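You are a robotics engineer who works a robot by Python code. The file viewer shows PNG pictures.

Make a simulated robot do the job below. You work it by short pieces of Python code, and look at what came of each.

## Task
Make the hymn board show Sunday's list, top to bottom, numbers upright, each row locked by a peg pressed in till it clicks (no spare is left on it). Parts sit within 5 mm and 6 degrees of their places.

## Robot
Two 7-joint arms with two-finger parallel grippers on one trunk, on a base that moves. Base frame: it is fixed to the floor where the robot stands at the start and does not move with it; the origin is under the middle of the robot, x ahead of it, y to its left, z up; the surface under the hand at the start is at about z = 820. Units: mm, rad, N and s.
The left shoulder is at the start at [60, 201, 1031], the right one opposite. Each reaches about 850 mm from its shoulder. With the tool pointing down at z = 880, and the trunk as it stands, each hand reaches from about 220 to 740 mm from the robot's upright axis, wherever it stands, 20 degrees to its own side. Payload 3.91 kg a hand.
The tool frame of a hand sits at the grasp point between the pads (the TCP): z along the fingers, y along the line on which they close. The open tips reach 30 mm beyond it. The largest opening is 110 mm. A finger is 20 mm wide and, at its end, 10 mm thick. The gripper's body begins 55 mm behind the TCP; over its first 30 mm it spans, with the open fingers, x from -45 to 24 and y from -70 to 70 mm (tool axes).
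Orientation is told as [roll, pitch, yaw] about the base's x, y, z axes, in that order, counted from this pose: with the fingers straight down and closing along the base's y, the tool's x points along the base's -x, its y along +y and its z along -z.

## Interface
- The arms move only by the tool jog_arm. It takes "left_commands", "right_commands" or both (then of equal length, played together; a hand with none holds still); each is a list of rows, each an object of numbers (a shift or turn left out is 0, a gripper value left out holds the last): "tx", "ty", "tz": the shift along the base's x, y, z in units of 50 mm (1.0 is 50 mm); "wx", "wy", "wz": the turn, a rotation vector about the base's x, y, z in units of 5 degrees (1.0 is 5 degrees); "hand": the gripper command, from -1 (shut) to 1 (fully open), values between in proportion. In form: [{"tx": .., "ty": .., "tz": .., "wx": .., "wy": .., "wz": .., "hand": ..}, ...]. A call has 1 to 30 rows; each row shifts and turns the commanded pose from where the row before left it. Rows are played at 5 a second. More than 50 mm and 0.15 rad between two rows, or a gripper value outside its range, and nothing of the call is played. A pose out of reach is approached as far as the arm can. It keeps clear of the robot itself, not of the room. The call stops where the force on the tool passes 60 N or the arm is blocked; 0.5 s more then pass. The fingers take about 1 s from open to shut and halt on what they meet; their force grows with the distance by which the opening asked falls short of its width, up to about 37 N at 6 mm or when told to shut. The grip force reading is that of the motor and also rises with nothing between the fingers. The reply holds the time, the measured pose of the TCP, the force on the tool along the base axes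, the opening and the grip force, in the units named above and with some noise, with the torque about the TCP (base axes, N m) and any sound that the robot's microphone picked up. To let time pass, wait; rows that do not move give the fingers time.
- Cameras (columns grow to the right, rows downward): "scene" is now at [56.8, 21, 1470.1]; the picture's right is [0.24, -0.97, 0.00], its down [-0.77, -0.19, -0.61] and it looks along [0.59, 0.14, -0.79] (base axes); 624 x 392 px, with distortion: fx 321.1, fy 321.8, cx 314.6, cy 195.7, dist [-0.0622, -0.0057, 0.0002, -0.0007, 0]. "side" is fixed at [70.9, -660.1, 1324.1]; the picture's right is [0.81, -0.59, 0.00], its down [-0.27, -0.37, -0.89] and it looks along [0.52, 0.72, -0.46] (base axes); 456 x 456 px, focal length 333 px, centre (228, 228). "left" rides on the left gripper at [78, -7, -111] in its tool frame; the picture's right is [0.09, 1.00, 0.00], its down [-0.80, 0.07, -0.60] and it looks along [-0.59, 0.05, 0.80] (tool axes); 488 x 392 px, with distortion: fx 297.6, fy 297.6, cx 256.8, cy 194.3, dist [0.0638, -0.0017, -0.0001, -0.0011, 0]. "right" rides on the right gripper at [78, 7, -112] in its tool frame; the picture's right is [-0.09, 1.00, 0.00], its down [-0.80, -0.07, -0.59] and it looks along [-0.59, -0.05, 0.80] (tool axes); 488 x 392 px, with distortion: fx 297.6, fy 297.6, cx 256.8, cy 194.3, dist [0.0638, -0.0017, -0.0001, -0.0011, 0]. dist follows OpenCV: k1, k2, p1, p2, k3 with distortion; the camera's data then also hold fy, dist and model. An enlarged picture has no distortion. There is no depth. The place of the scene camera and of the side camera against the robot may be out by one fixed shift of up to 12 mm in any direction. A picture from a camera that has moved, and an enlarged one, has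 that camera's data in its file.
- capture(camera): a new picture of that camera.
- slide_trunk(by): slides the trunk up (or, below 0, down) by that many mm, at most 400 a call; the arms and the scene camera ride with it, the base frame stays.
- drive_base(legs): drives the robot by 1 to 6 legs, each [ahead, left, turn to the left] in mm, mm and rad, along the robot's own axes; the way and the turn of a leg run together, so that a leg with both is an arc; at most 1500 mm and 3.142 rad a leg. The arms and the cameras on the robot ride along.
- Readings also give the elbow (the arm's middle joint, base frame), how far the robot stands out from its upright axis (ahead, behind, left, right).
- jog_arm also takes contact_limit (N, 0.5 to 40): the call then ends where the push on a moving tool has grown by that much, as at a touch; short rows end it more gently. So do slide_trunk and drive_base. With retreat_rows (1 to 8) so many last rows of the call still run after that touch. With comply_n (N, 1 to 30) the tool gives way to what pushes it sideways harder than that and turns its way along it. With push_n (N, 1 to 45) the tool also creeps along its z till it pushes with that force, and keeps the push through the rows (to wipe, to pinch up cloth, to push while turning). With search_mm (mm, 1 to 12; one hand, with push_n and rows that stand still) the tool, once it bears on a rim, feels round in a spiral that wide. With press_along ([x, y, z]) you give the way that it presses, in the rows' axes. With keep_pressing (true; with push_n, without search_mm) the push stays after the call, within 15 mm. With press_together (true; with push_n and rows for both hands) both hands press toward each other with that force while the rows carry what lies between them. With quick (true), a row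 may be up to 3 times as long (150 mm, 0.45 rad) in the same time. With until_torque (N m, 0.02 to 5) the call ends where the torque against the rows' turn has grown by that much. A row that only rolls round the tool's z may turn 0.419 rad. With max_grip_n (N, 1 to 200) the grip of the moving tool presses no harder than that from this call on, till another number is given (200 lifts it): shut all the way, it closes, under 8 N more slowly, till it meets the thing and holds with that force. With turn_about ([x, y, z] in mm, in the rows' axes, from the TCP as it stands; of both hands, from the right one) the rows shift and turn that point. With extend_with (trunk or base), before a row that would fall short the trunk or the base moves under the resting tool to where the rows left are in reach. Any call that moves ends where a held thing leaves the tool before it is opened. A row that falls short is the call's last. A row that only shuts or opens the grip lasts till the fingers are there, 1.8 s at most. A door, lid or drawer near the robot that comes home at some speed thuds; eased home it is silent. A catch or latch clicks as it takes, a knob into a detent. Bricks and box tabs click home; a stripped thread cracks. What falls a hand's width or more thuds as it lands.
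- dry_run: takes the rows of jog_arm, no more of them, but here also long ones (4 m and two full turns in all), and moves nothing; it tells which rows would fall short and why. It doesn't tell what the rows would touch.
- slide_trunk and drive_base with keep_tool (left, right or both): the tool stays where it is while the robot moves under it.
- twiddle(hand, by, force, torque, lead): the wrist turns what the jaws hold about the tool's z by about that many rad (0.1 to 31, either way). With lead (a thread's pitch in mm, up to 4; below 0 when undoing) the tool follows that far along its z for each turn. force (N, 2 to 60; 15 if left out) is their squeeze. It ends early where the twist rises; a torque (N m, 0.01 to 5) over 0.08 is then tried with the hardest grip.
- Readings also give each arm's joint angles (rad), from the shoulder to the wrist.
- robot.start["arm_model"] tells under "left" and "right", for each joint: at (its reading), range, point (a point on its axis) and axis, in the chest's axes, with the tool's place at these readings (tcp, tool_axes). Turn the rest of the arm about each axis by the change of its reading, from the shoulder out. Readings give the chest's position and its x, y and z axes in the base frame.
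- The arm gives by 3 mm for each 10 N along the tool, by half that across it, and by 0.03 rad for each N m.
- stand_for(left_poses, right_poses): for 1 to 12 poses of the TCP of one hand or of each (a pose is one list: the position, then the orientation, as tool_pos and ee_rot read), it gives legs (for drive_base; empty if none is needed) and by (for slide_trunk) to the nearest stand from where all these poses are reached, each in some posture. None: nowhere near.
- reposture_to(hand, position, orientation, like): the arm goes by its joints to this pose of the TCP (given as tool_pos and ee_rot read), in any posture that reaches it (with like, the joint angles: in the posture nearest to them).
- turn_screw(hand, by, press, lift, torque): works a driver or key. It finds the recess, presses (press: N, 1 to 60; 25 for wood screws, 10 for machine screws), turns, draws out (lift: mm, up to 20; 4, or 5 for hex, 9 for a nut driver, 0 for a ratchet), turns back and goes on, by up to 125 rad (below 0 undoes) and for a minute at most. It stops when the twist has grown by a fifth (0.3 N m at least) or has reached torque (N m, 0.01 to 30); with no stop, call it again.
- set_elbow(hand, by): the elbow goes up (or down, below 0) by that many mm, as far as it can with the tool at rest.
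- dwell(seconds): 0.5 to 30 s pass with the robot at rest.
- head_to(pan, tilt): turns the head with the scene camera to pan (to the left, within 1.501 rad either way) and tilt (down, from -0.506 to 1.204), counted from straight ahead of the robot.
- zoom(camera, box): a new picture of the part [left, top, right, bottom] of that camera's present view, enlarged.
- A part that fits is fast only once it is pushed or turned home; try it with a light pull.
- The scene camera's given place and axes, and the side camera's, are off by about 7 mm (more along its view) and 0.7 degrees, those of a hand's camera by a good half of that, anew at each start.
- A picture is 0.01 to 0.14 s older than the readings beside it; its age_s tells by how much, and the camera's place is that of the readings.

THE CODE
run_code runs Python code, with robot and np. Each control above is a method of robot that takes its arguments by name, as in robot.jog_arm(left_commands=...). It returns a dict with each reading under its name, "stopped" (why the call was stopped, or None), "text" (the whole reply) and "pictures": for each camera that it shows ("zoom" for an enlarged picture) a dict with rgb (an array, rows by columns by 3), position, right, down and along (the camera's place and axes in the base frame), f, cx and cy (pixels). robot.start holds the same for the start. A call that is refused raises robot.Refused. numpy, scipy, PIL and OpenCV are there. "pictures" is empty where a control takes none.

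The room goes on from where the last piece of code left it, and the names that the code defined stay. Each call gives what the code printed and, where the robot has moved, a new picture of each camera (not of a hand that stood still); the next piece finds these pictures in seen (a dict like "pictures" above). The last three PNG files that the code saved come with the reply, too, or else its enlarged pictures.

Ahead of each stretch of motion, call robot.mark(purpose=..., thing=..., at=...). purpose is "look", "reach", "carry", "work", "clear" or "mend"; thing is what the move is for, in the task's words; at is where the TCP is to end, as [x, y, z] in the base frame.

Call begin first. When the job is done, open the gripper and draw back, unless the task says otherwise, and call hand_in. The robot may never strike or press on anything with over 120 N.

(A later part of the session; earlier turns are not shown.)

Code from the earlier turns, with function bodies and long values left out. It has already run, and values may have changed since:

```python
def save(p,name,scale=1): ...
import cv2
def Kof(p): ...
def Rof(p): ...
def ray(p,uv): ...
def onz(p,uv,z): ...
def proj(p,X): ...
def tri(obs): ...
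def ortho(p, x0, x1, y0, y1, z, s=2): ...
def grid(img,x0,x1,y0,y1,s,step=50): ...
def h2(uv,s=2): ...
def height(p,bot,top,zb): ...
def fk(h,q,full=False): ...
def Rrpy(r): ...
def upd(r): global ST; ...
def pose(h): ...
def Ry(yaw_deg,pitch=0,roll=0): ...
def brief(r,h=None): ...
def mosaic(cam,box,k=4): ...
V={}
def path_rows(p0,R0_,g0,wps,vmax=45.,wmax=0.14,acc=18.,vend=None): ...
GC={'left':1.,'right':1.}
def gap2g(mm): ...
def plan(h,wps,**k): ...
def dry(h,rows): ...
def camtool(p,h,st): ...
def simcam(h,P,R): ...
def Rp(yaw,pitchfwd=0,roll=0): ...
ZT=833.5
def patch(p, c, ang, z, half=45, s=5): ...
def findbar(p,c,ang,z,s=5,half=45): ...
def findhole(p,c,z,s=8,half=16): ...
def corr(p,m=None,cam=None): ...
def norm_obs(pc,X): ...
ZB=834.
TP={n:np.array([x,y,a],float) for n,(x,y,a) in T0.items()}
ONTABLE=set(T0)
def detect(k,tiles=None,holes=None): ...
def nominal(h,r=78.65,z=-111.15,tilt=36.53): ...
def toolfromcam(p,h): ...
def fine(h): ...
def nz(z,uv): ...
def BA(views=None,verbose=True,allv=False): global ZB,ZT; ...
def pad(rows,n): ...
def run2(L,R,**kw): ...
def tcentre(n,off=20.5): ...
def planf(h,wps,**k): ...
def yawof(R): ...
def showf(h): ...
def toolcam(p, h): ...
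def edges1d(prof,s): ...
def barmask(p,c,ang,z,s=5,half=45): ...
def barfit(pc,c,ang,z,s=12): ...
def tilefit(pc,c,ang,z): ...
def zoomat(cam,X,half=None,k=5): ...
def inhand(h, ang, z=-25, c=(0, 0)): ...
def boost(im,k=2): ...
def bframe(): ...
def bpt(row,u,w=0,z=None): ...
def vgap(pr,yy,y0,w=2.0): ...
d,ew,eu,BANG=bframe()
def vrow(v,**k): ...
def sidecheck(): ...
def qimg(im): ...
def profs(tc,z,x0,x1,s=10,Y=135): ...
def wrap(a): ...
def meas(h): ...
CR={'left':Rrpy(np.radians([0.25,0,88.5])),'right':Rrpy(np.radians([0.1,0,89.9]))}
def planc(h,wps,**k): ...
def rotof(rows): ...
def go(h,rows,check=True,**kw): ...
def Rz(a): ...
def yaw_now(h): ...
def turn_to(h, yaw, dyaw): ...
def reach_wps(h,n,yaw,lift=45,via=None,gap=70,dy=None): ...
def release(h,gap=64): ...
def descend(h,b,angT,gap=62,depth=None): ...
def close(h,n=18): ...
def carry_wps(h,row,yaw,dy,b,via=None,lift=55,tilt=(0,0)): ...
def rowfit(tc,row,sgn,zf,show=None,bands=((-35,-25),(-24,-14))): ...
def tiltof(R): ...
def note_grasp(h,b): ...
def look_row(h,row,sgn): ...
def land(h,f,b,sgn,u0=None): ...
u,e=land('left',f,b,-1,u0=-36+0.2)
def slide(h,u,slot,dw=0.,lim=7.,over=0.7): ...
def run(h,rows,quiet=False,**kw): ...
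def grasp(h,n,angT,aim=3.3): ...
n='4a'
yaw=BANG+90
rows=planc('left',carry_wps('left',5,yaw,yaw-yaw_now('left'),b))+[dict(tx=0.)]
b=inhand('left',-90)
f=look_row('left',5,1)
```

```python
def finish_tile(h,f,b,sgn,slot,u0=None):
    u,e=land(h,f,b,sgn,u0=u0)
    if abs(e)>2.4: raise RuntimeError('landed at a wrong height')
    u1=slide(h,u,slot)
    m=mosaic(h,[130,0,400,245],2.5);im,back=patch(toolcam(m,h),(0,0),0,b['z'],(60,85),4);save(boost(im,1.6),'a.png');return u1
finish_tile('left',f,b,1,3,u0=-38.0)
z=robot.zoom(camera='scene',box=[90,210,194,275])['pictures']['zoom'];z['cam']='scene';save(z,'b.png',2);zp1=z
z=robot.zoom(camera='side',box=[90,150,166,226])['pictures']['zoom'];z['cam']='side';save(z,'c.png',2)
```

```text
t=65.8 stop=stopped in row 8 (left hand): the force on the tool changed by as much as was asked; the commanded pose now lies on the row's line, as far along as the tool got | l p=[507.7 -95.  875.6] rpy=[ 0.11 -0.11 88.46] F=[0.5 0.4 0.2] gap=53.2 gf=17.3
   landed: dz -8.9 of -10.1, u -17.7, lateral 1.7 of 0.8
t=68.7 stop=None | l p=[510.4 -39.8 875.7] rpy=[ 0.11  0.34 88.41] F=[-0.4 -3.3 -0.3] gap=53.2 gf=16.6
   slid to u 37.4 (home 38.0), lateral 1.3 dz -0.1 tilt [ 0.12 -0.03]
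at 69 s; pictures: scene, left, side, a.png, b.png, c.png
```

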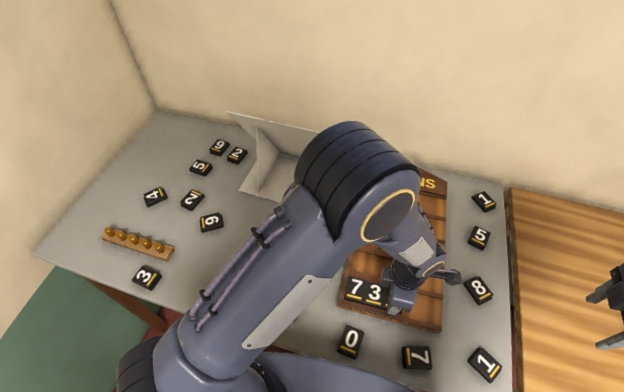

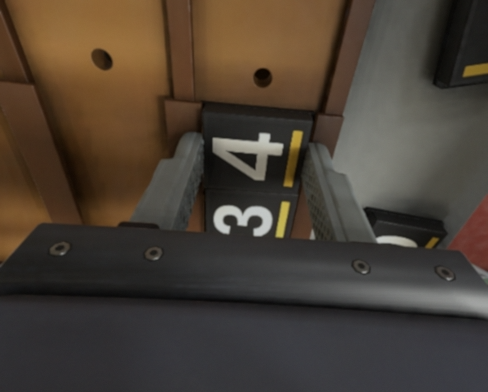

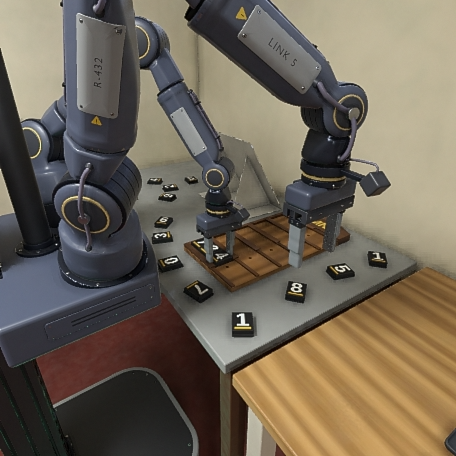

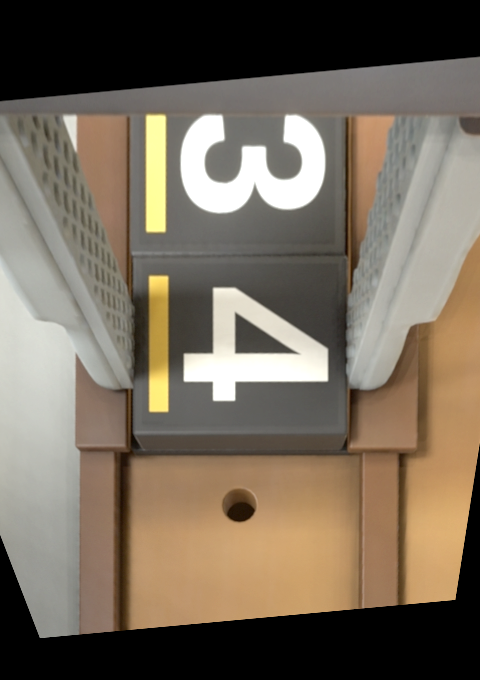

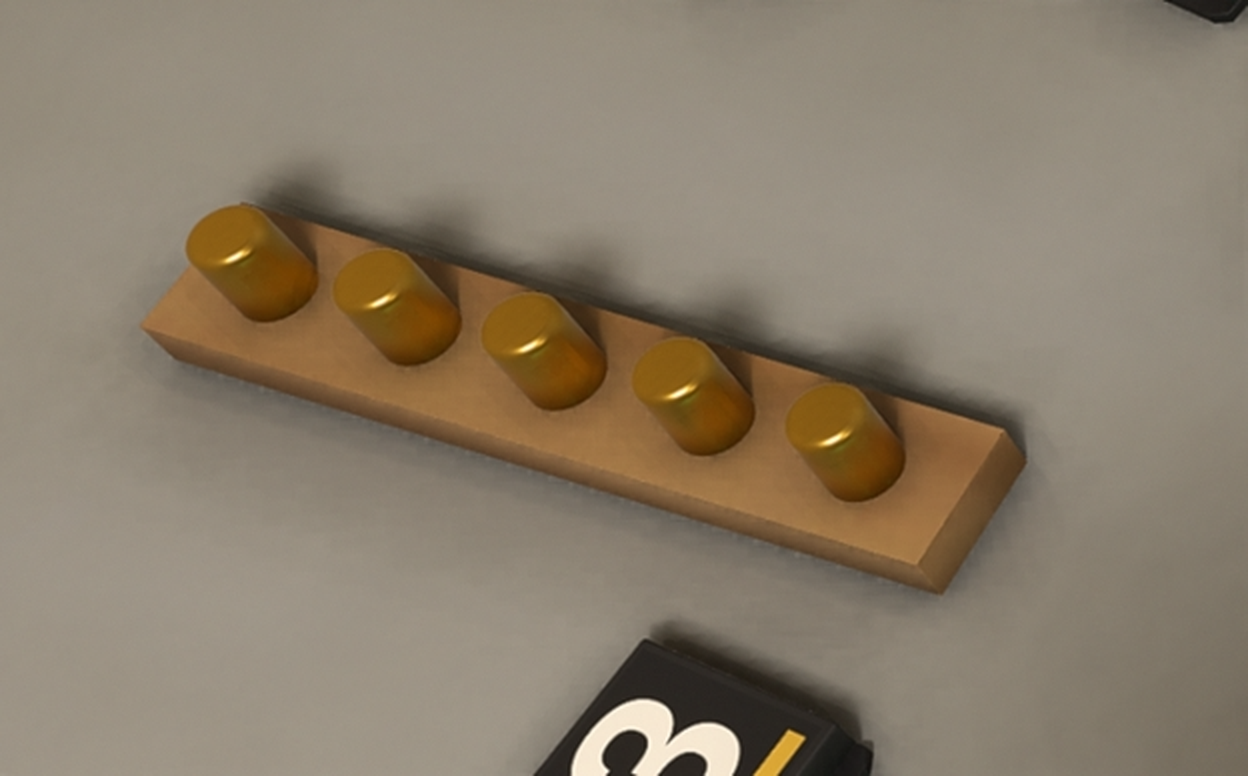

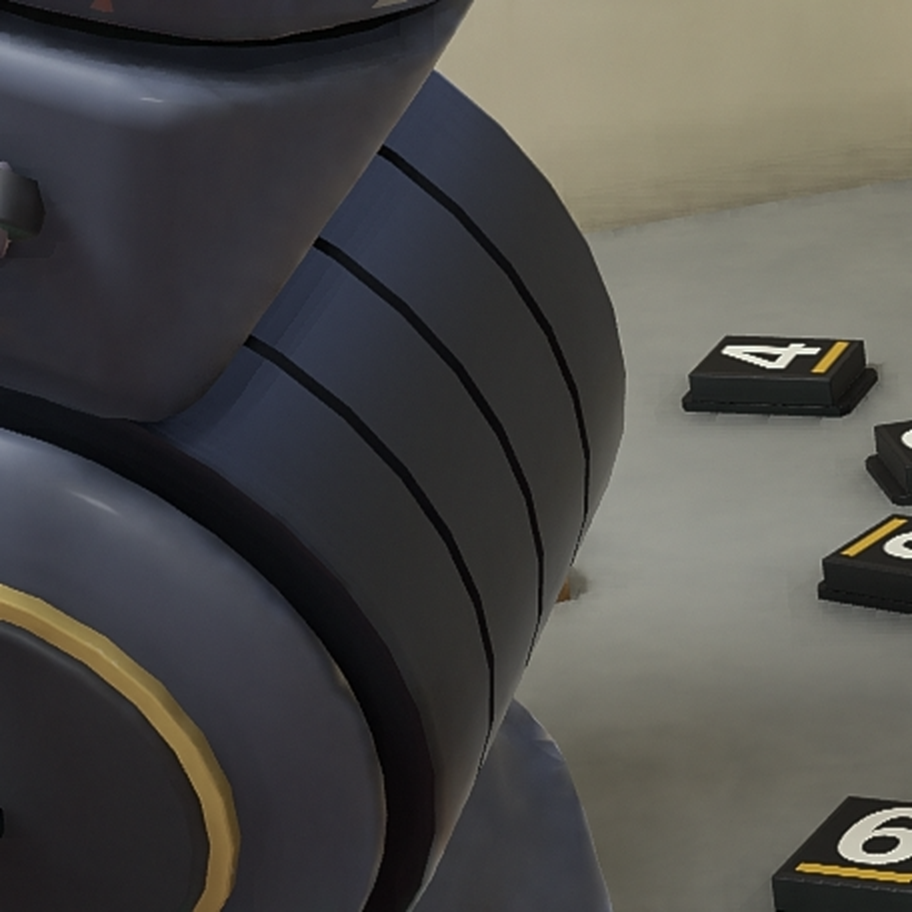

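```python
pc=corr(zp1);l1c=corr(V['l1'])
for a_,b_ in(((827,414),(1147,59)),((674,369),(1225,73)),((522,324),(1301,87))):
    print(tri([(pc,h2(a_)),(l1c,h2(b_,0.7))]))
print('rack top',tri([(pc,h2((1004,431))),(l1c,h2((1062,87),0.7))]),height(pc,h2((941,594)),h2((918,565)),820))
tops=h2([(827,414),(674,369),(522,324),(374,280),(227,236)])
for zt in(858,860,862): print(zt,onz(pc,tops,zt).ravel())
print('bottom centre',height(pc,h2((863,467)),h2((827,414)),836))
im,_=patch(l1c,(505,600),0,860,(80,40),8);save(boost(im,1.6),'a.png')
im,_=patch(pc,(505,600),0,860,(80,40),8);save(boost(im,1.3),'b.png')
```

```text
(array([497.09, 553.09, 864.28]), [0.335141035260976, 0.33514103526095446])
(array([499.43, 592.72, 863.83]), [0.18920408523092627, 0.18920408523102372])
(array([501.84, 632.42, 863.48]), [0.23720679791594218, 0.23720679791605395])
rack top (array([514.81, 529.58, 835.04]), [0.5677184675256283, 0.5677184675254706]) (array([479.18, 532.37, 820.  ]), np.float64(14.572284936348751))
858 [499.7  556.93 858.   501.81 596.71 858.   504.01 636.96 858.   506.24 676.84 858.   508.55 717.18 858.  ]
860 [498.91 555.6  860.   501.01 595.27 860.   503.21 635.4  860.   505.42 675.17 860.   507.73 715.4  860.  ]
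862 [498.11 554.26 862.   500.21 593.83 862.   502.4  633.85 862.   504.61 673.51 862.   506.92 713.62 862.  ]
bottom centre (array([498.05, 556.33, 836.  ]), np.float64(23.753942343585663))
at 69 s; pictures: a.png, b.png
```

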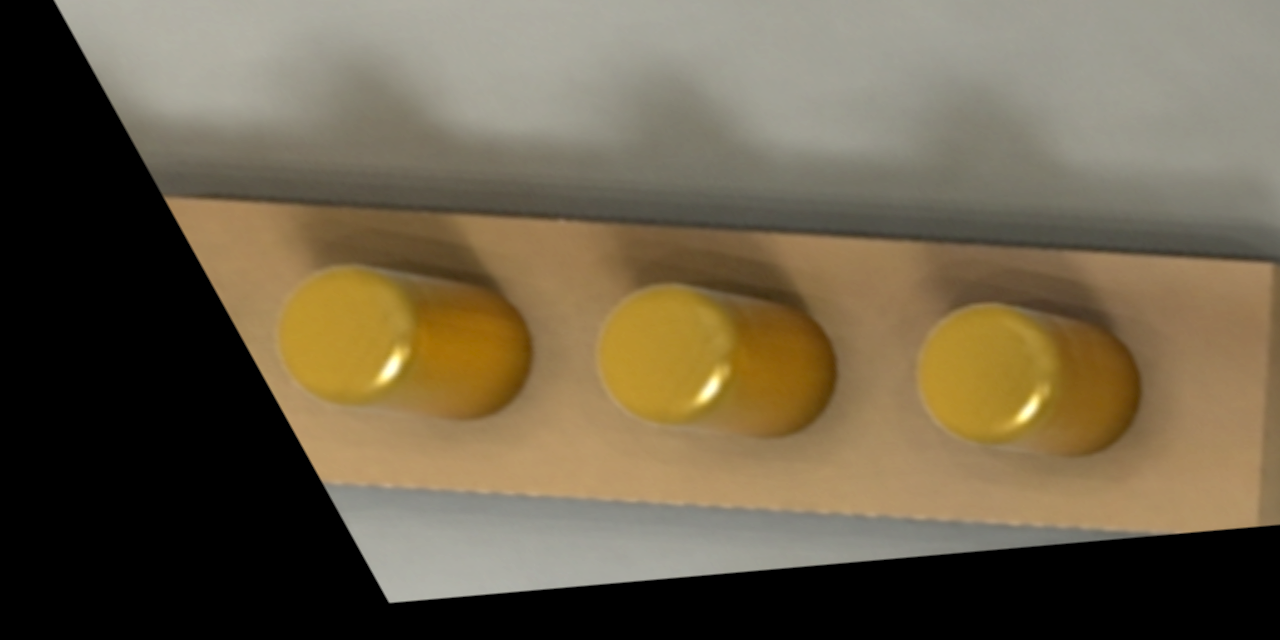

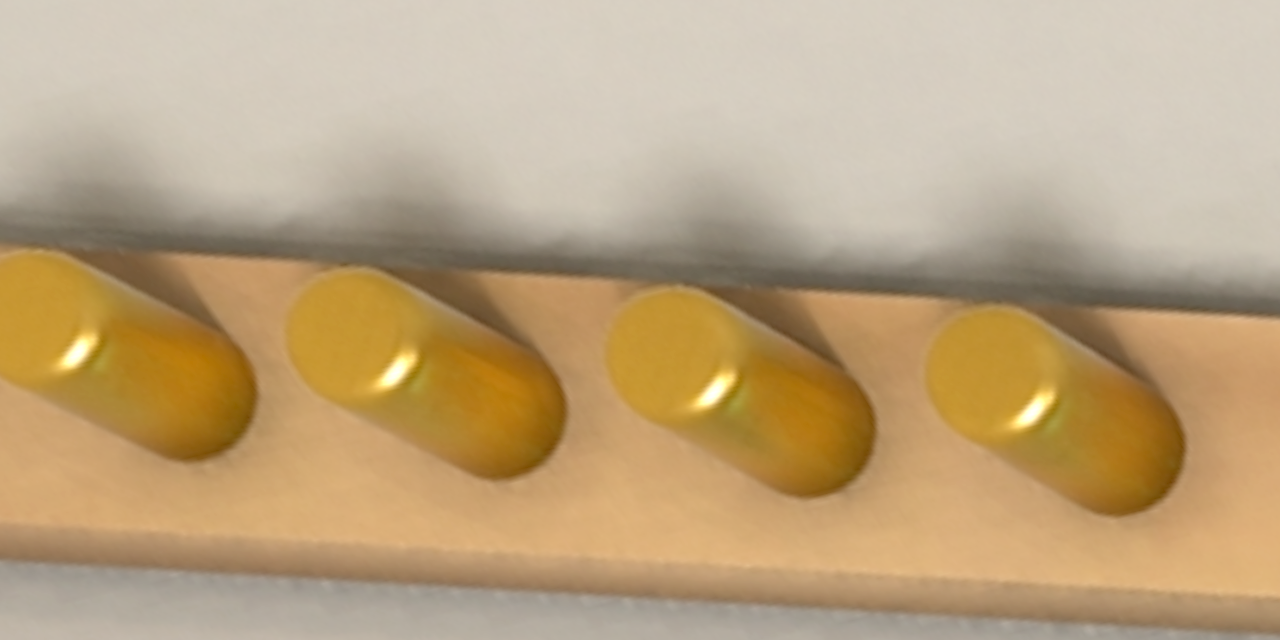

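```python
PEG={1:(498.2,554.6),2:(500.3,594.3),3:(502.5,634.2),4:(504.7,674.0),5:(507.0,713.9)};ZP=862.
def peg_reach(i,via=None,lift=50):
    h='left';p0,_=meas(h);hv=np.r_[PEG[i],ZP+30+12];yaw=BANG+90
    wps=[dict(p=p0+[0,0,lift],r=35,g=GC[h])]+[dict(p=np.array(v,float),r=80) for v in (via or [])]+[dict(p=hv+[0,0,35],R=Ry(yaw),r=30,g=gap2g(40)),dict(p=hv,v=22)]
    robot.mark(purpose='reach',thing='peg',at=[*PEG[i],ZP+12])
    r=go(h,planc(h,wps)+[dict(tx=0.)]);showf(h)
robot.mark(purpose='clear',thing='number tile 4 in the bottom row',at=(pose('left')[0]+[0,0,45]).tolist())
release('left')
peg_reach(1)
z=robot.zoom(camera='left',box=[190,90,330,202])['pictures']['zoom'];tc=toolcam(z,'left');zph=z
im,_=patch(tc,(5,0),0,-42,(30,40),10);save(boost(im,1.4),'a.png');save(z,'b.png',2)
```

```text
t=75.1 stop=None | l p=[498.8 554.6 905.4] rpy=[ 0.29  0.11 88.81] F=[-0.6 -0.2  0.6] gap=40.2 gf=0.0
   fine [499.56 553.44 905.21] [ 0.27  0.13 88.87] q [0.606, 0.564, -0.236, 1.761, -0.215, 0.59, 0.93] chest z 1136.6
at 75 s; pictures: scene, left, side, a.png, b.png
```

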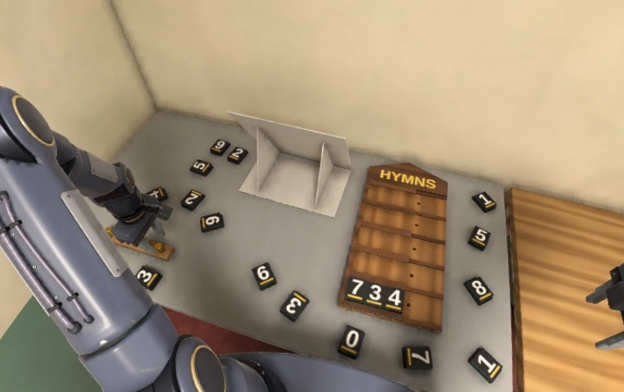

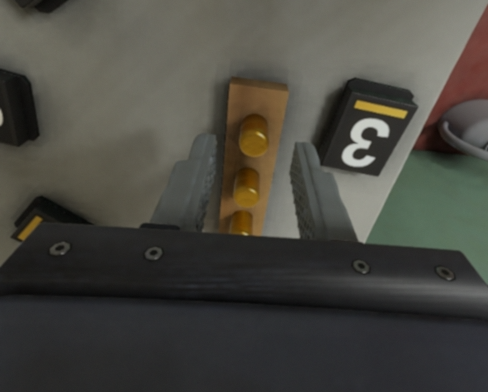

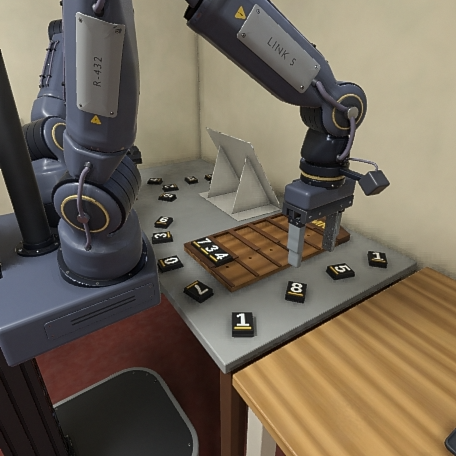

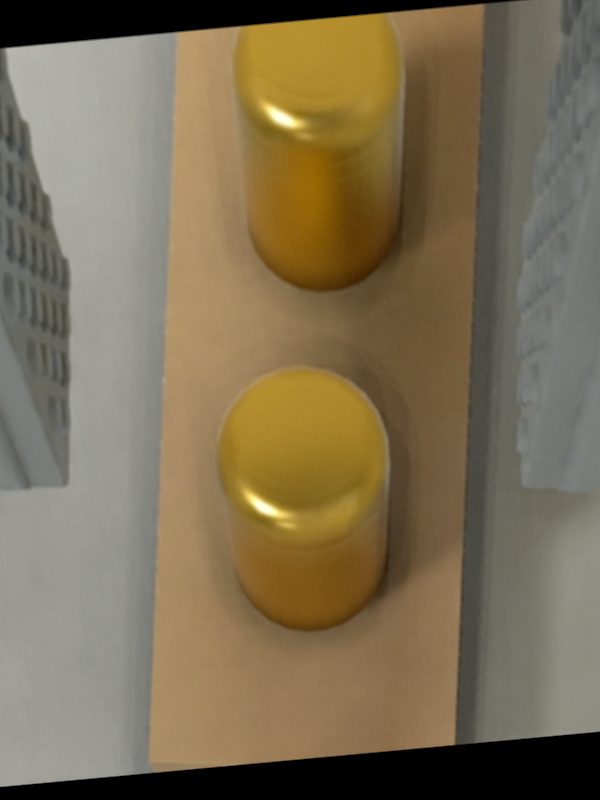

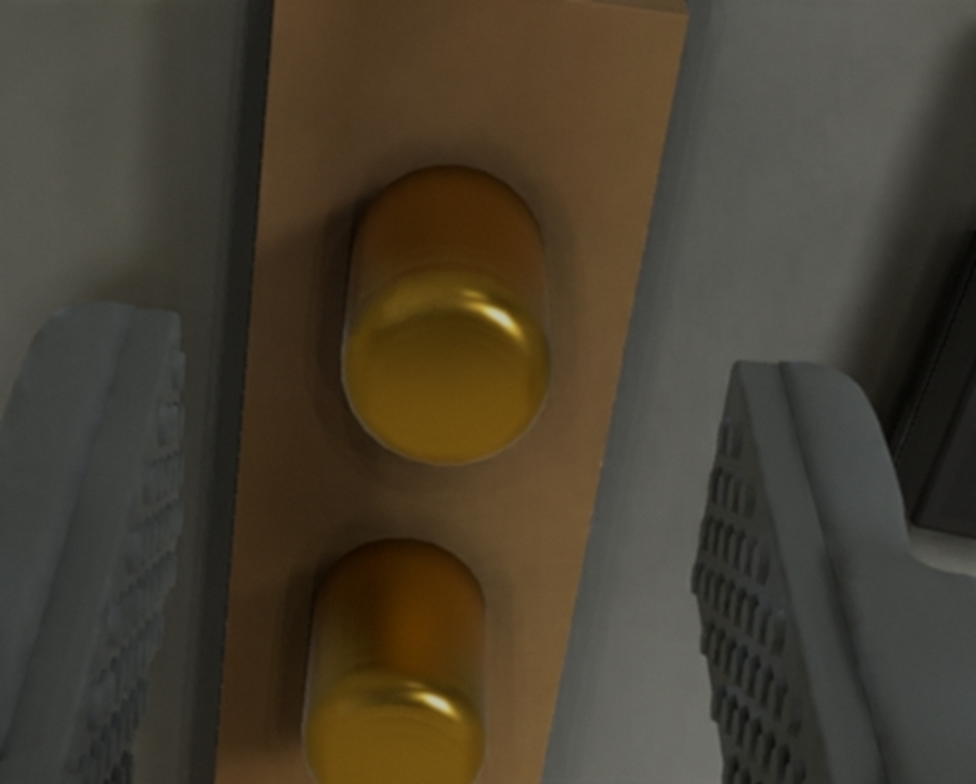

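```python
def pegfit(h,zs,show='a.png'):
    # silhouette of the head's top (fillet level zs in the hand frame): far arc
    z=robot.zoom(camera=h,box=[195,95,317,215])['pictures']['zoom'];tc=toolcam(z,h);s=12
    im,back=patch(tc,(0,0),0,zs,(16,26),s);f=cv2.GaussianBlur(im.astype(np.float32),(0,0),1.2)
    sat=(f[...,1]-f[...,2])/np.maximum(f[...,0],5)
    best=None;th=np.radians(np.linspace(-75,75,31))
    for cx in np.arange(-4,4.01,.2):
        for cy in np.arange(-4,4.01,.2):
            def smp(r):
                X=cx+r*np.cos(th);Y=cy+r*np.sin(th);return cv2.remap(sat,((16-Y)*s-.5).astype(np.float32)[None],((26-X)*s-.5).astype(np.float32)[None],cv2.INTER_LINEAR)[0]
            sc=np.clip(smp(8.2)-smp(9.0),-.3,.3).mean()
            if best is None or sc>best[0]: best=(sc,cx,cy)
    _,cx,cy=best;im=boost(im,1.5);cv2.circle(im,(int((16-cy)*s),int((26-cx)*s)),int(8.6*s),(255,0,0),1);save(im,show)
    print('   peg at %.1f %.1f score %.2f'%(cx,cy,best[0]));return np.array([cx,cy])
c=pegfit('left',-45.3,'b.png')
def peg_grasp(c,ztop):
    h='left';p,R=meas(h);dv=Rz(yaw_now(h))@np.r_[c,0]+[0,0,(30+ztop)-17.3]
    rows=path_rows(p,CR[h],GC[h],[dict(p=p+dv,g=gap2g(28),v=12)],acc=8)
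    go(h,rows+[dict(tx=0.),dict(hand=-1.)],check=False,max_grip_n=200);return meas(h)
pg,Rg=peg_grasp(np.array([1.2,-0.2]),-43.3);print(pg)
pc_=pegfit('left',ZP-2-pg[2])
```

```text
peg at 1.2 0.0 score 0.20
t=77.0 stop=None | l p=[498.  557.3 873.3] rpy=[ 0.4   0.23 88.92] F=[-0.6  0.1  0.4] gap=16.6 gf=37.0
[498.2  556.44 873.5 ]
   peg at -0.4 0.0 score 0.21
at 77 s; pictures: scene, left, side, b.png, a.png
```

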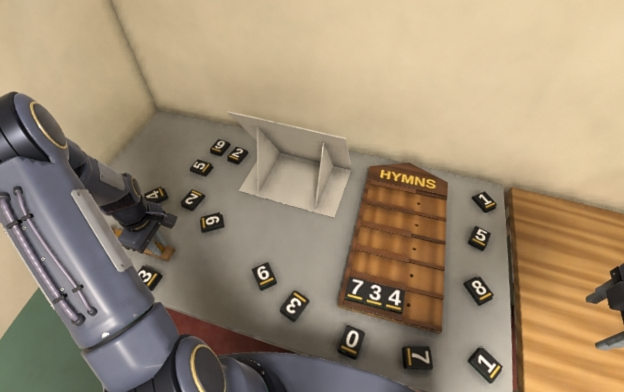

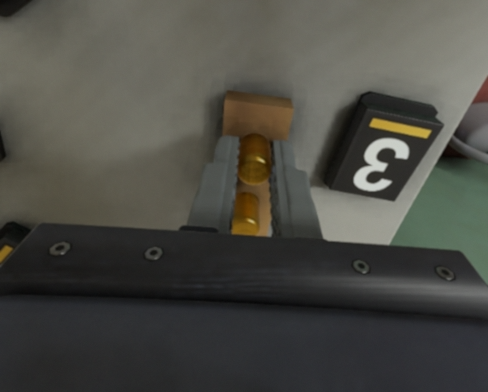

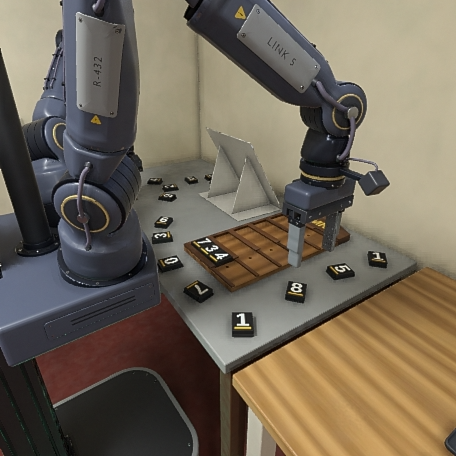

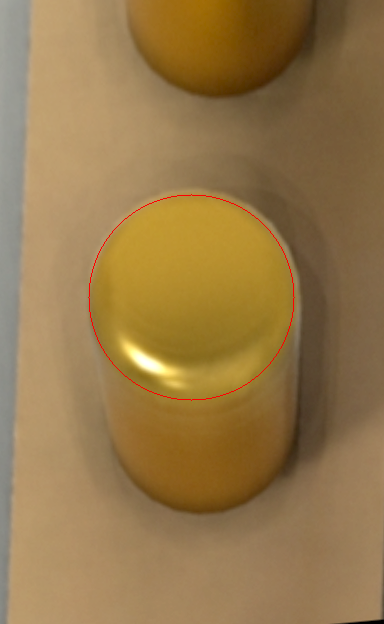

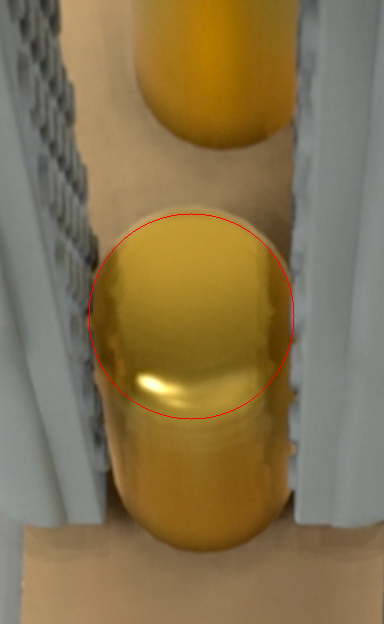

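```python
def peg_carry(row,via=None):
    h='left';p0,_=meas(h);hv=bpt(row,0,0,ZB+38+33)
    wps=[dict(p=p0+[0,0,22],v=16,r=4),dict(p=p0+[0,0,70],r=35)]+[dict(p=np.array(v,float),r=80) for v in (via or [])]+[dict(p=hv+[0,0,35],R=Ry(BANG+90),r=30),dict(p=hv,v=15)]
    robot.mark(purpose='carry',thing='peg into the hole of row %d'%row,at=bpt(row,0,0,ZB+38).tolist())
    r=go(h,planc(h,wps)+[dict(tx=0.)]);showf(h)
def peg_look(row):
    h='left';p,R=meas(h);z=robot.zoom(camera=h,box=[195,85,317,200])['pictures']['zoom'];tc=toolcam(z,h)
    X=Rz(-yaw_now(h))@(bpt(row,0,0,ZB)-p);hh=findhole(tc,X[:2],X[2]);print('   world hole',X,'seen',hh)
    im,back=patch(tc,(0,0),0,X[2],(20,20),15);im=boost(im,1.5);cv2.drawMarker(im,(300,300),(0,255,255),cv2.MARKER_CROSS,20,1);save(im,'b.png');return X,hh,tc
peg_carry(5);pc_=pegfit('left',-13.5);X,hh,tc=peg_look(5)
pp,_=meas('left');z=zoomat('side',pp+[0,0,-45],k=6);save(z,'c.png',2)
```

```text
t=82.1 stop=None | l p=[509.1 -80.9 908. ] rpy=[ 0.4   0.11 88.92] F=[ 0.2  0.  -1.5] gap=16.6 gf=36.8
   fine [508.96 -82.12 907.71] [ 0.36  0.21 88.81] q [-0.918, 1.129, -0.168, 1.597, -0.12, 0.688, 2.485] chest z 1134.9
   peg at -0.2 -0.2 score 0.30
   world hole [  1.69   1.04 -71.74] seen {'c': array([  3.5 ,   0.04, -71.74]), 'd': 8.809543132781982}
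at 82 s; pictures: scene, left, side, a.png, b.png, c.png
```

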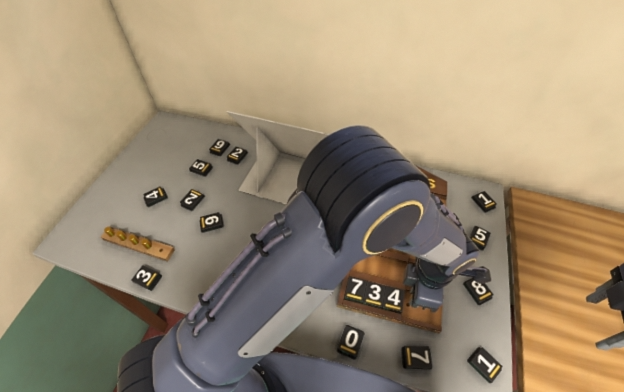

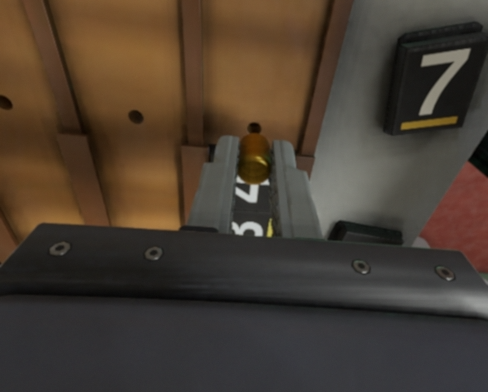

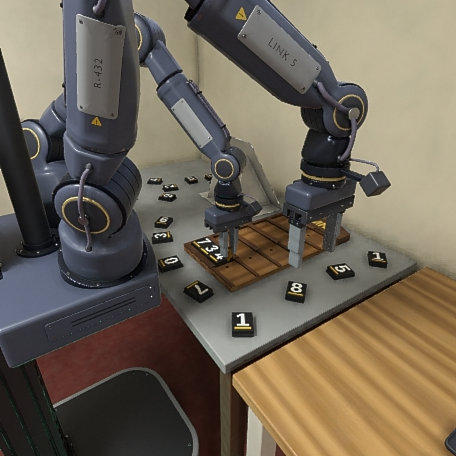

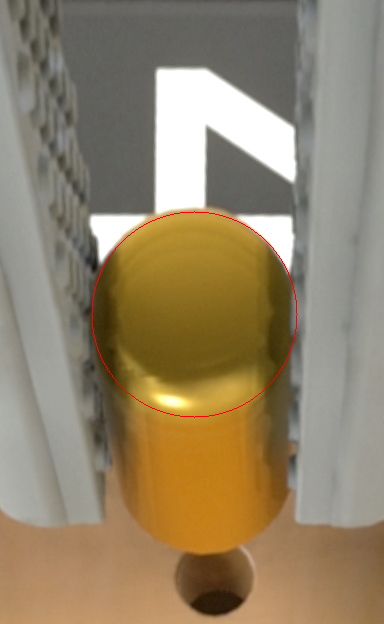

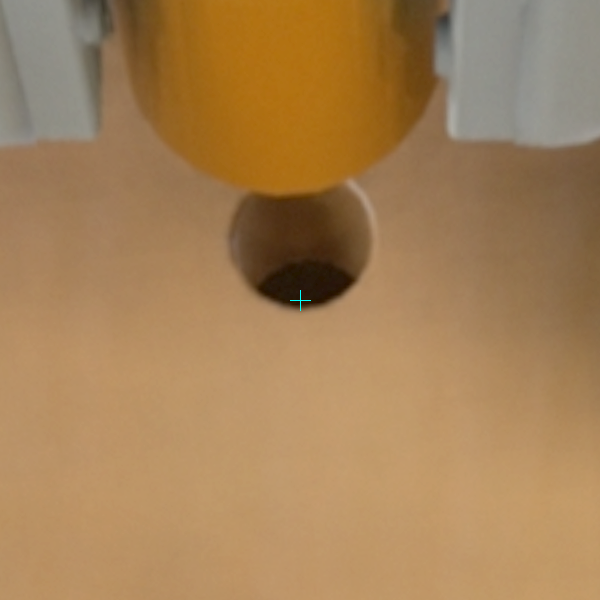

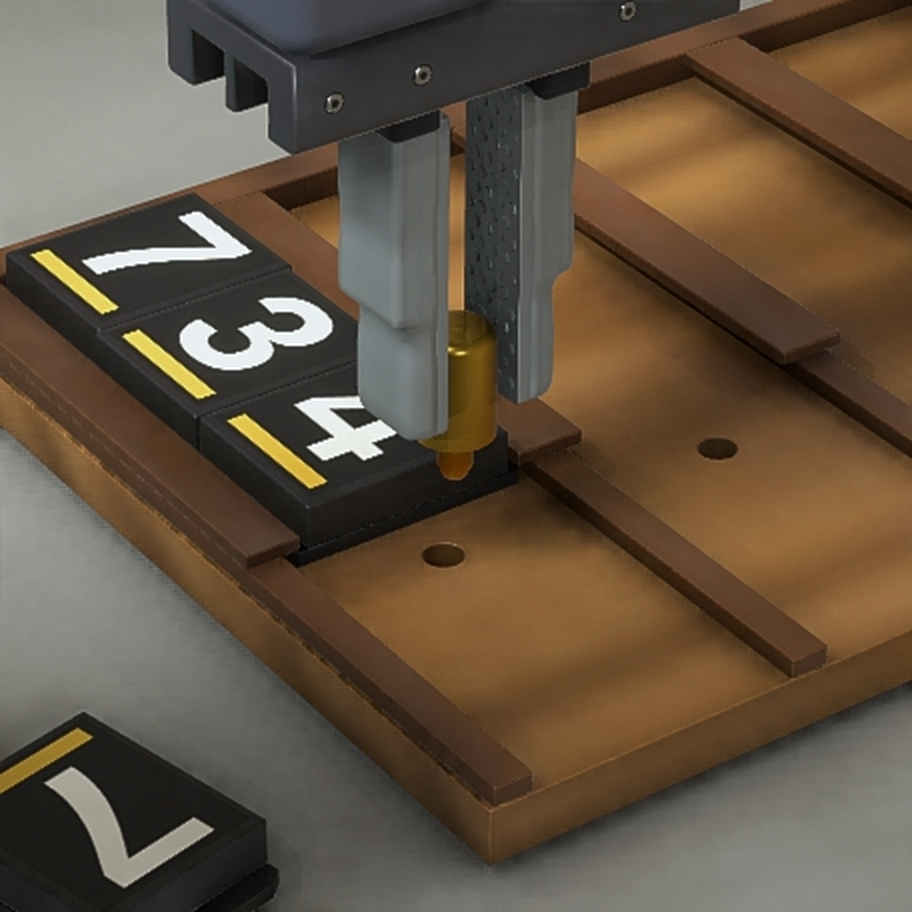

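```python
def peg_down(dxy,zfloor):
    h='left';lat=(Rz(yaw_now(h))@np.r_[dxy,0])[:2];G=-38-zfloor
    rows=[vrow(np.r_[lat*.35,-3]),vrow(np.r_[lat*.45,-5]),vrow(np.r_[lat*.2,-5]),vrow([0,0,-(G-13-14)])]+[vrow([0,0,-2.5])]*4+[vrow([0,0,-1.2])]*5
    p0,_=meas(h);r=go(h,rows,check=False,contact_limit=6.0);p1,_=meas(h);print('   down %.1f of %.1f'%(p0[2]-p1[2],G),'at',p1);return r
r=peg_down([3.3,0.0],X[2])
pp,_=meas('left');z=zoomat('side',pp+[0,0,-30],k=6);save(z,'c.png',2)
```

```text
t=84.9 stop=stopped in row 11 (left hand): the force on the tool changed by as much as was asked; the commanded pose now lies on the row's line, as far along as the tool got | l p=[507.8 -77.3 877.8] rpy=[ 0.29  0.11 88.81] F=[ 1.8  0.1 -0.7] gap=16.6 gf=37.0
   down 30.0 of 33.7 at [508.32 -77.6  877.81]
at 85 s; pictures: scene, left, side, c.png
```

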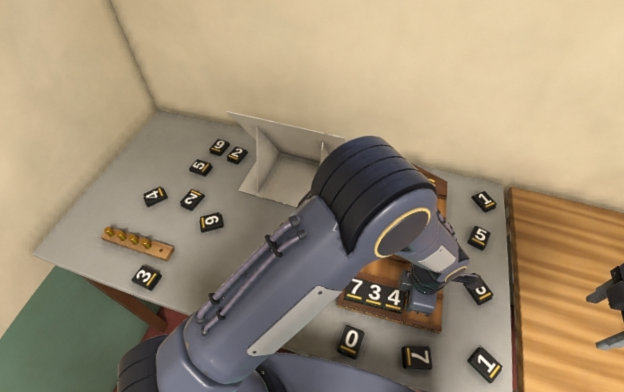

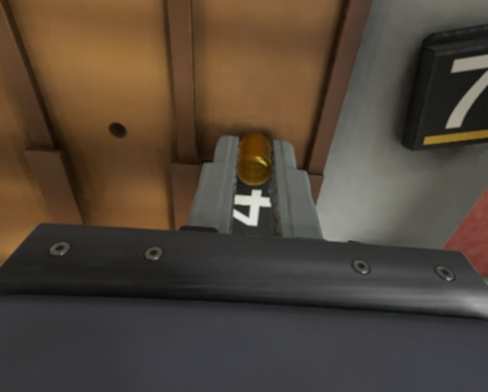

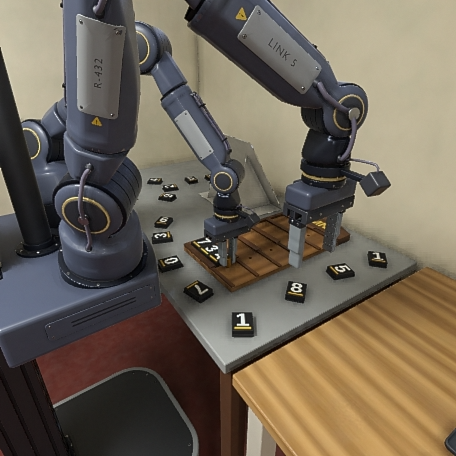

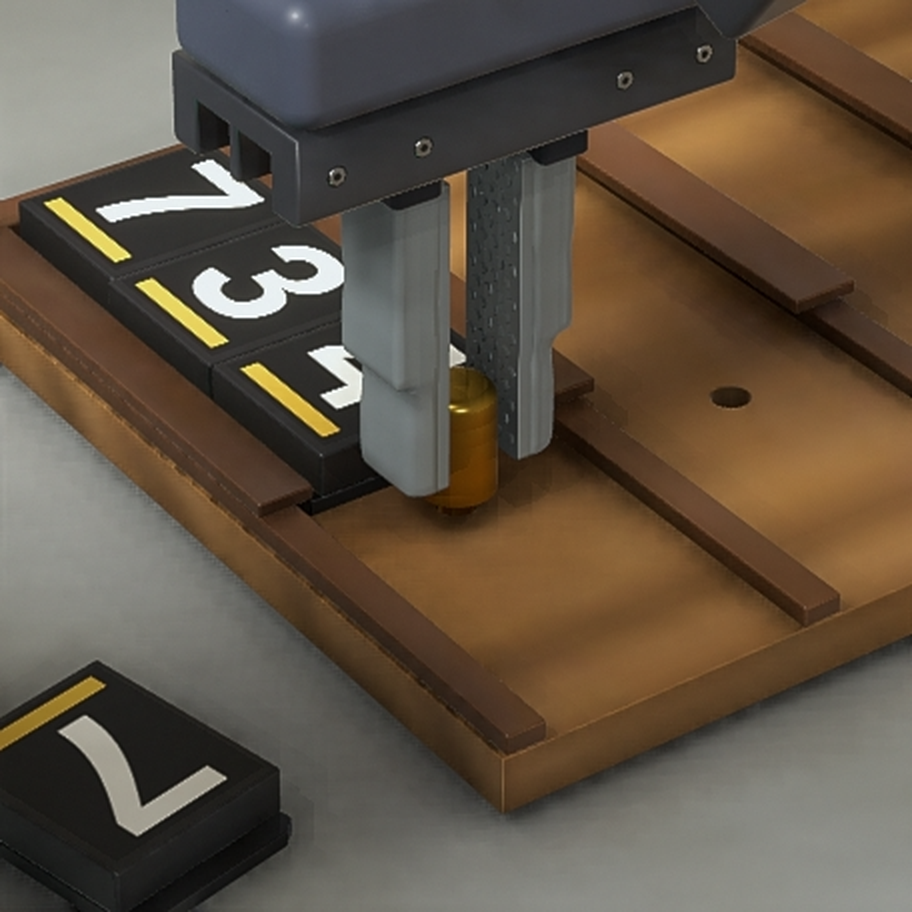

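```python
robot.mark(purpose='work',thing='press the peg of row 5 till it clicks',at=bpt(5,0,0,ZB+37).tolist())
r=run('left',[dict(tx=0.)]*7,push_n=22);print(r['text']);print(meas('left')[0])
pp,_=meas('left');z=zoomat('side',pp+[0,0,-30],k=6);save(z,'c.png',2);pc_=pegfit('left',-13.5)
```

```text
t=86.5 stop=None | l p=[509.  -78.3 873.6] rpy=[ 0.34 -0.06 88.87] F=[-1.8  4.  18.7] gap=16.6 gf=37.4
   >> ['heard: snap']
t: 86.5
left_tool_pos: [509.0, -78.3, 873.6]
left_ee_rot: [0.006, -0.001, 1.551]
left_wrist_force: [-1.8, 4.0, 18.7]
left_mean force: [-0.37, 3.43, 15.17]
left_wrist_torque: [0.21, 0.0, -0.02]
left_finger_gap: 16.6
left_finger_force: 37.4
left_joint angles: [-0.906, 1.208, -0.18, 1.59, -0.115, 0.616, 2.478]
left_elbow: [404.8, 67.5, 1330.5]
right_tool_pos: [468.3, -369.2, 1060.9]
right_ee_rot: [0.002, 0.0, 1.569]
right_wrist_force: [-0.1, 0.8, 0.2]
right_mean force: [0.01, 0.07, -0.08]
right_wrist_torque: [0.04, -0.01, -0.04]
right_finger_gap: 72.0
right_finger_force: 0.2
right_joint angles: [0.681, 0.091, 0.124, 1.937, -0.38, 0.958, -1.936]
right_elbow: [226.2, -274.3, 1448.1]
left joints allow a turn about the tool's z of: [6.109, -1.396]
trunk travel left (down, up): [-580.0, 10.0]
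robot x, y, heading: [147.0, 57.6, -0.002]
stands out: [419.0, 287.0, 298.0, 530.0]
chest position: [146.4, 57.5, 1134.8]
chest axes: [[1.0, -0.0041, -0.0005], [0.0041, 1.0, 0.0008], [0.0005, -0.0008, 1.0]]
head pan, tilt: [0.237, 0.916]
heard: snap
[509.28 -78.   873.25]
   peg at -0.2 -0.2 score 0.21
at 87 s; pictures: scene, left, side, c.png, a.png
```

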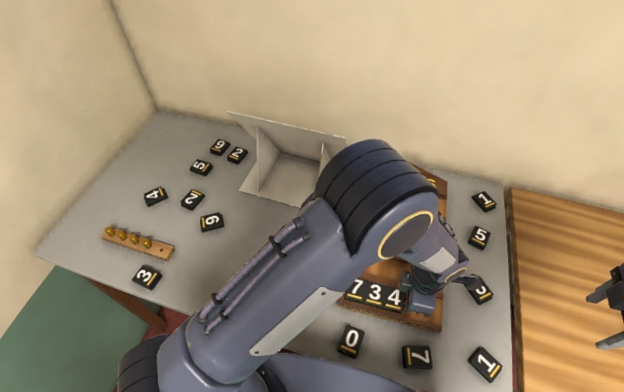

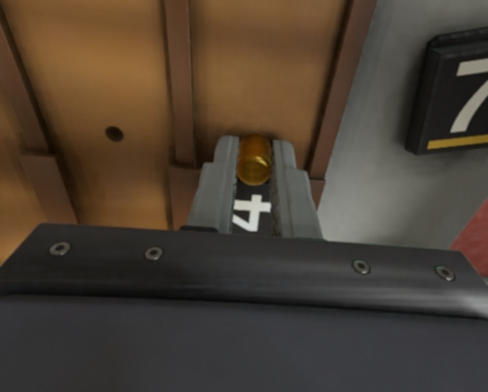

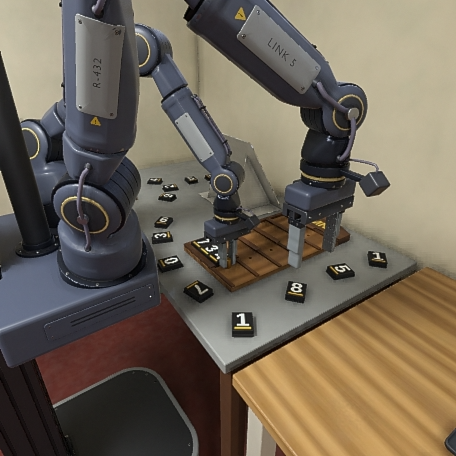

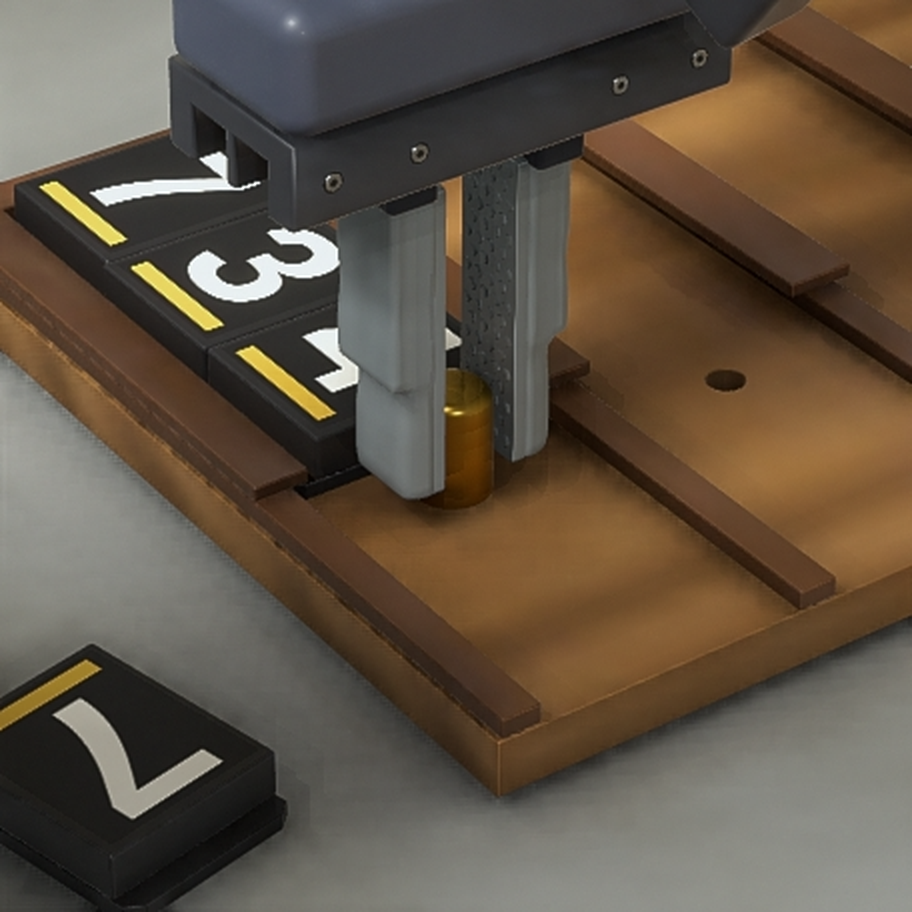

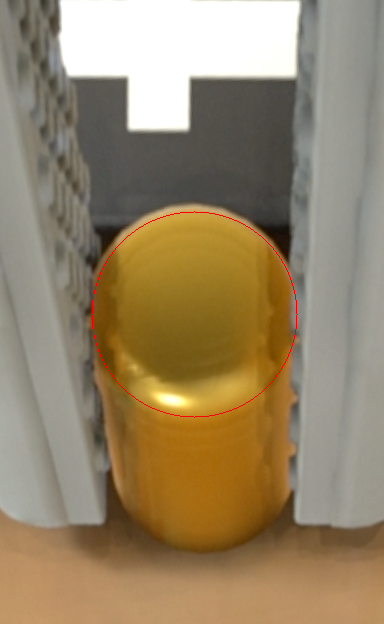

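```python
robot.mark(purpose='work',thing='light pull on the peg of row 5',at=bpt(5,0,0,ZB+38).tolist())
r=run('left',[dict(tz=0.8/50),dict(tx=0.),dict(tx=0.)]);print(r.get('left_mean force'),meas('left')[0])
```

```text
t=87.2 stop=None | l p=[509.1 -78.3 873.6] rpy=[ 0.4  -0.06 88.92] F=[-1.9  3.5 17.6] gap=16.6 gf=36.1
[-2.39, 3.46, 17.08] [509.35 -78.02 873.29]
at 87 s; pictures: scene, side
```

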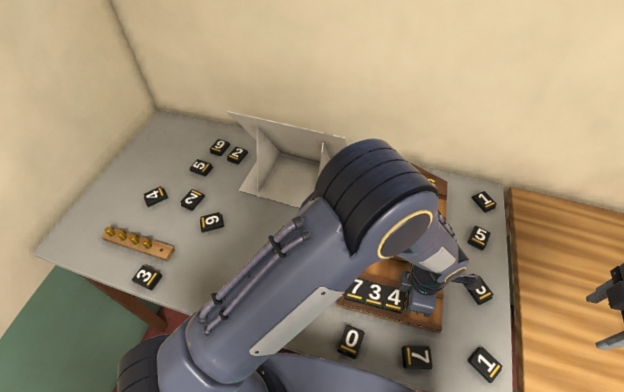

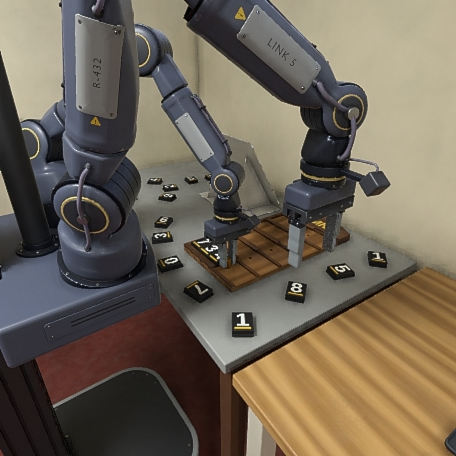

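```python
r=run('left',[dict(tz=2.6/50),dict(tz=2.4/50),dict(tx=0.),dict(tx=0.),dict(tx=0.)]);F=r['left_mean force'][2];print(F,meas('left')[0])
k=(17.08-F)/5.0;print('stiffness',k)
if F>-2:
    r=run('left',[dict(tz=min(3,(F+3)/max(k,2.5))/50),dict(tx=0.),dict(tx=0.),dict(tx=0.)]);print(r['left_mean force'],meas('left')[0])
pp,_=meas('left');z=zoomat('side',pp+[0,0,-30],k=6);save(z,'c.png',2)
```

```text
t=88.3 stop=None | l p=[509.2 -78.3 873.6] rpy=[ 0.4   0.06 88.92] F=[-1.2  0.5  6.9] gap=16.6 gf=36.9
7.26 [508.9  -78.05 873.79]
stiffness 1.9639999999999997
t=89.2 stop=None | l p=[509.2 -78.3 873.6] rpy=[ 0.46 -0.06 88.92] F=[-1.4  2.2  2.1] gap=16.6 gf=37.2
[-1.34, 2.14, 2.21] [508.92 -78.1  873.77]
at 89 s; pictures: scene, side, c.png
```

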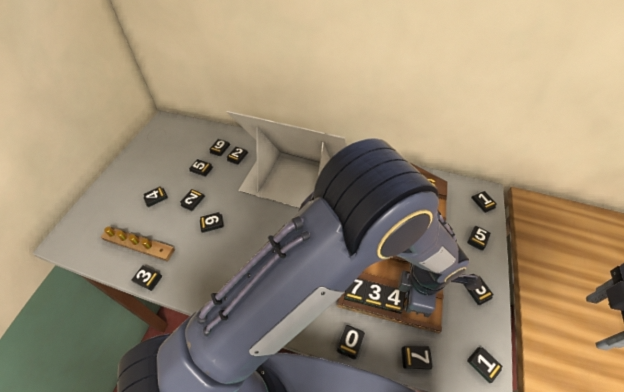

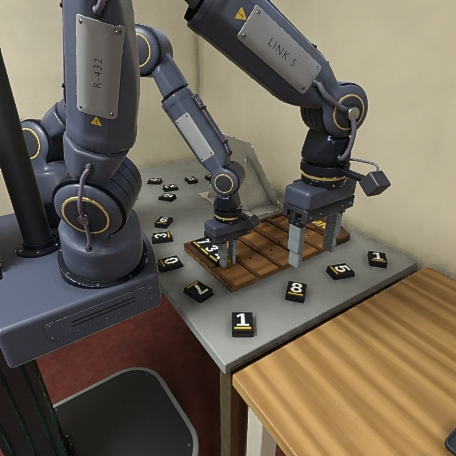

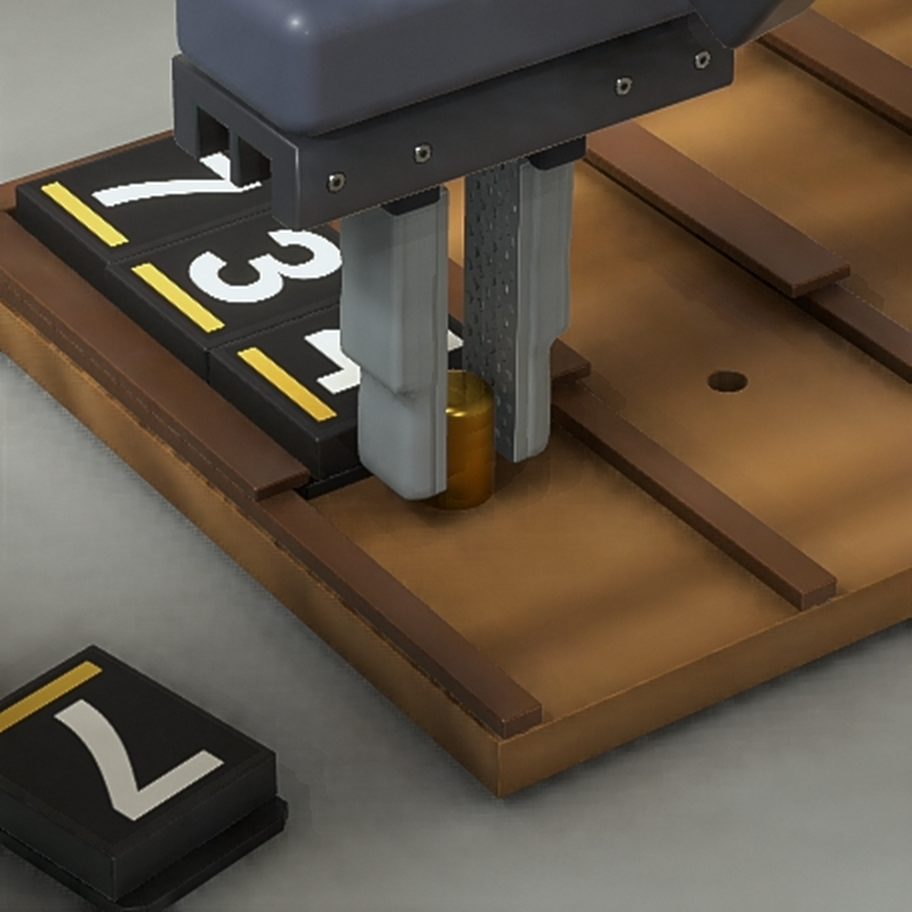

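```python
r=run('left',[dict(tz=2.7/50),dict(tx=0.),dict(tx=0.),dict(tx=0.)]);print(r['left_mean force'],meas('left')[0])
pp,_=meas('left');z=zoomat('side',pp+[0,0,-30],k=6);save(z,'c.png',2);print(sidecheck())
```

```text
t=90.1 stop=None | l p=[510.1 -79.3 874.8] rpy=[ 0.57  0.   88.92] F=[-1.6  1.  -6.9] gap=16.6 gf=36.9
[-0.99, 0.93, -5.82] [509.69 -79.12 874.71]
{1: [0.2, 1.1], 3: [0.1, 0.9], 4: [0.1, 1.3]}
at 90 s; pictures: scene, side, c.png
```

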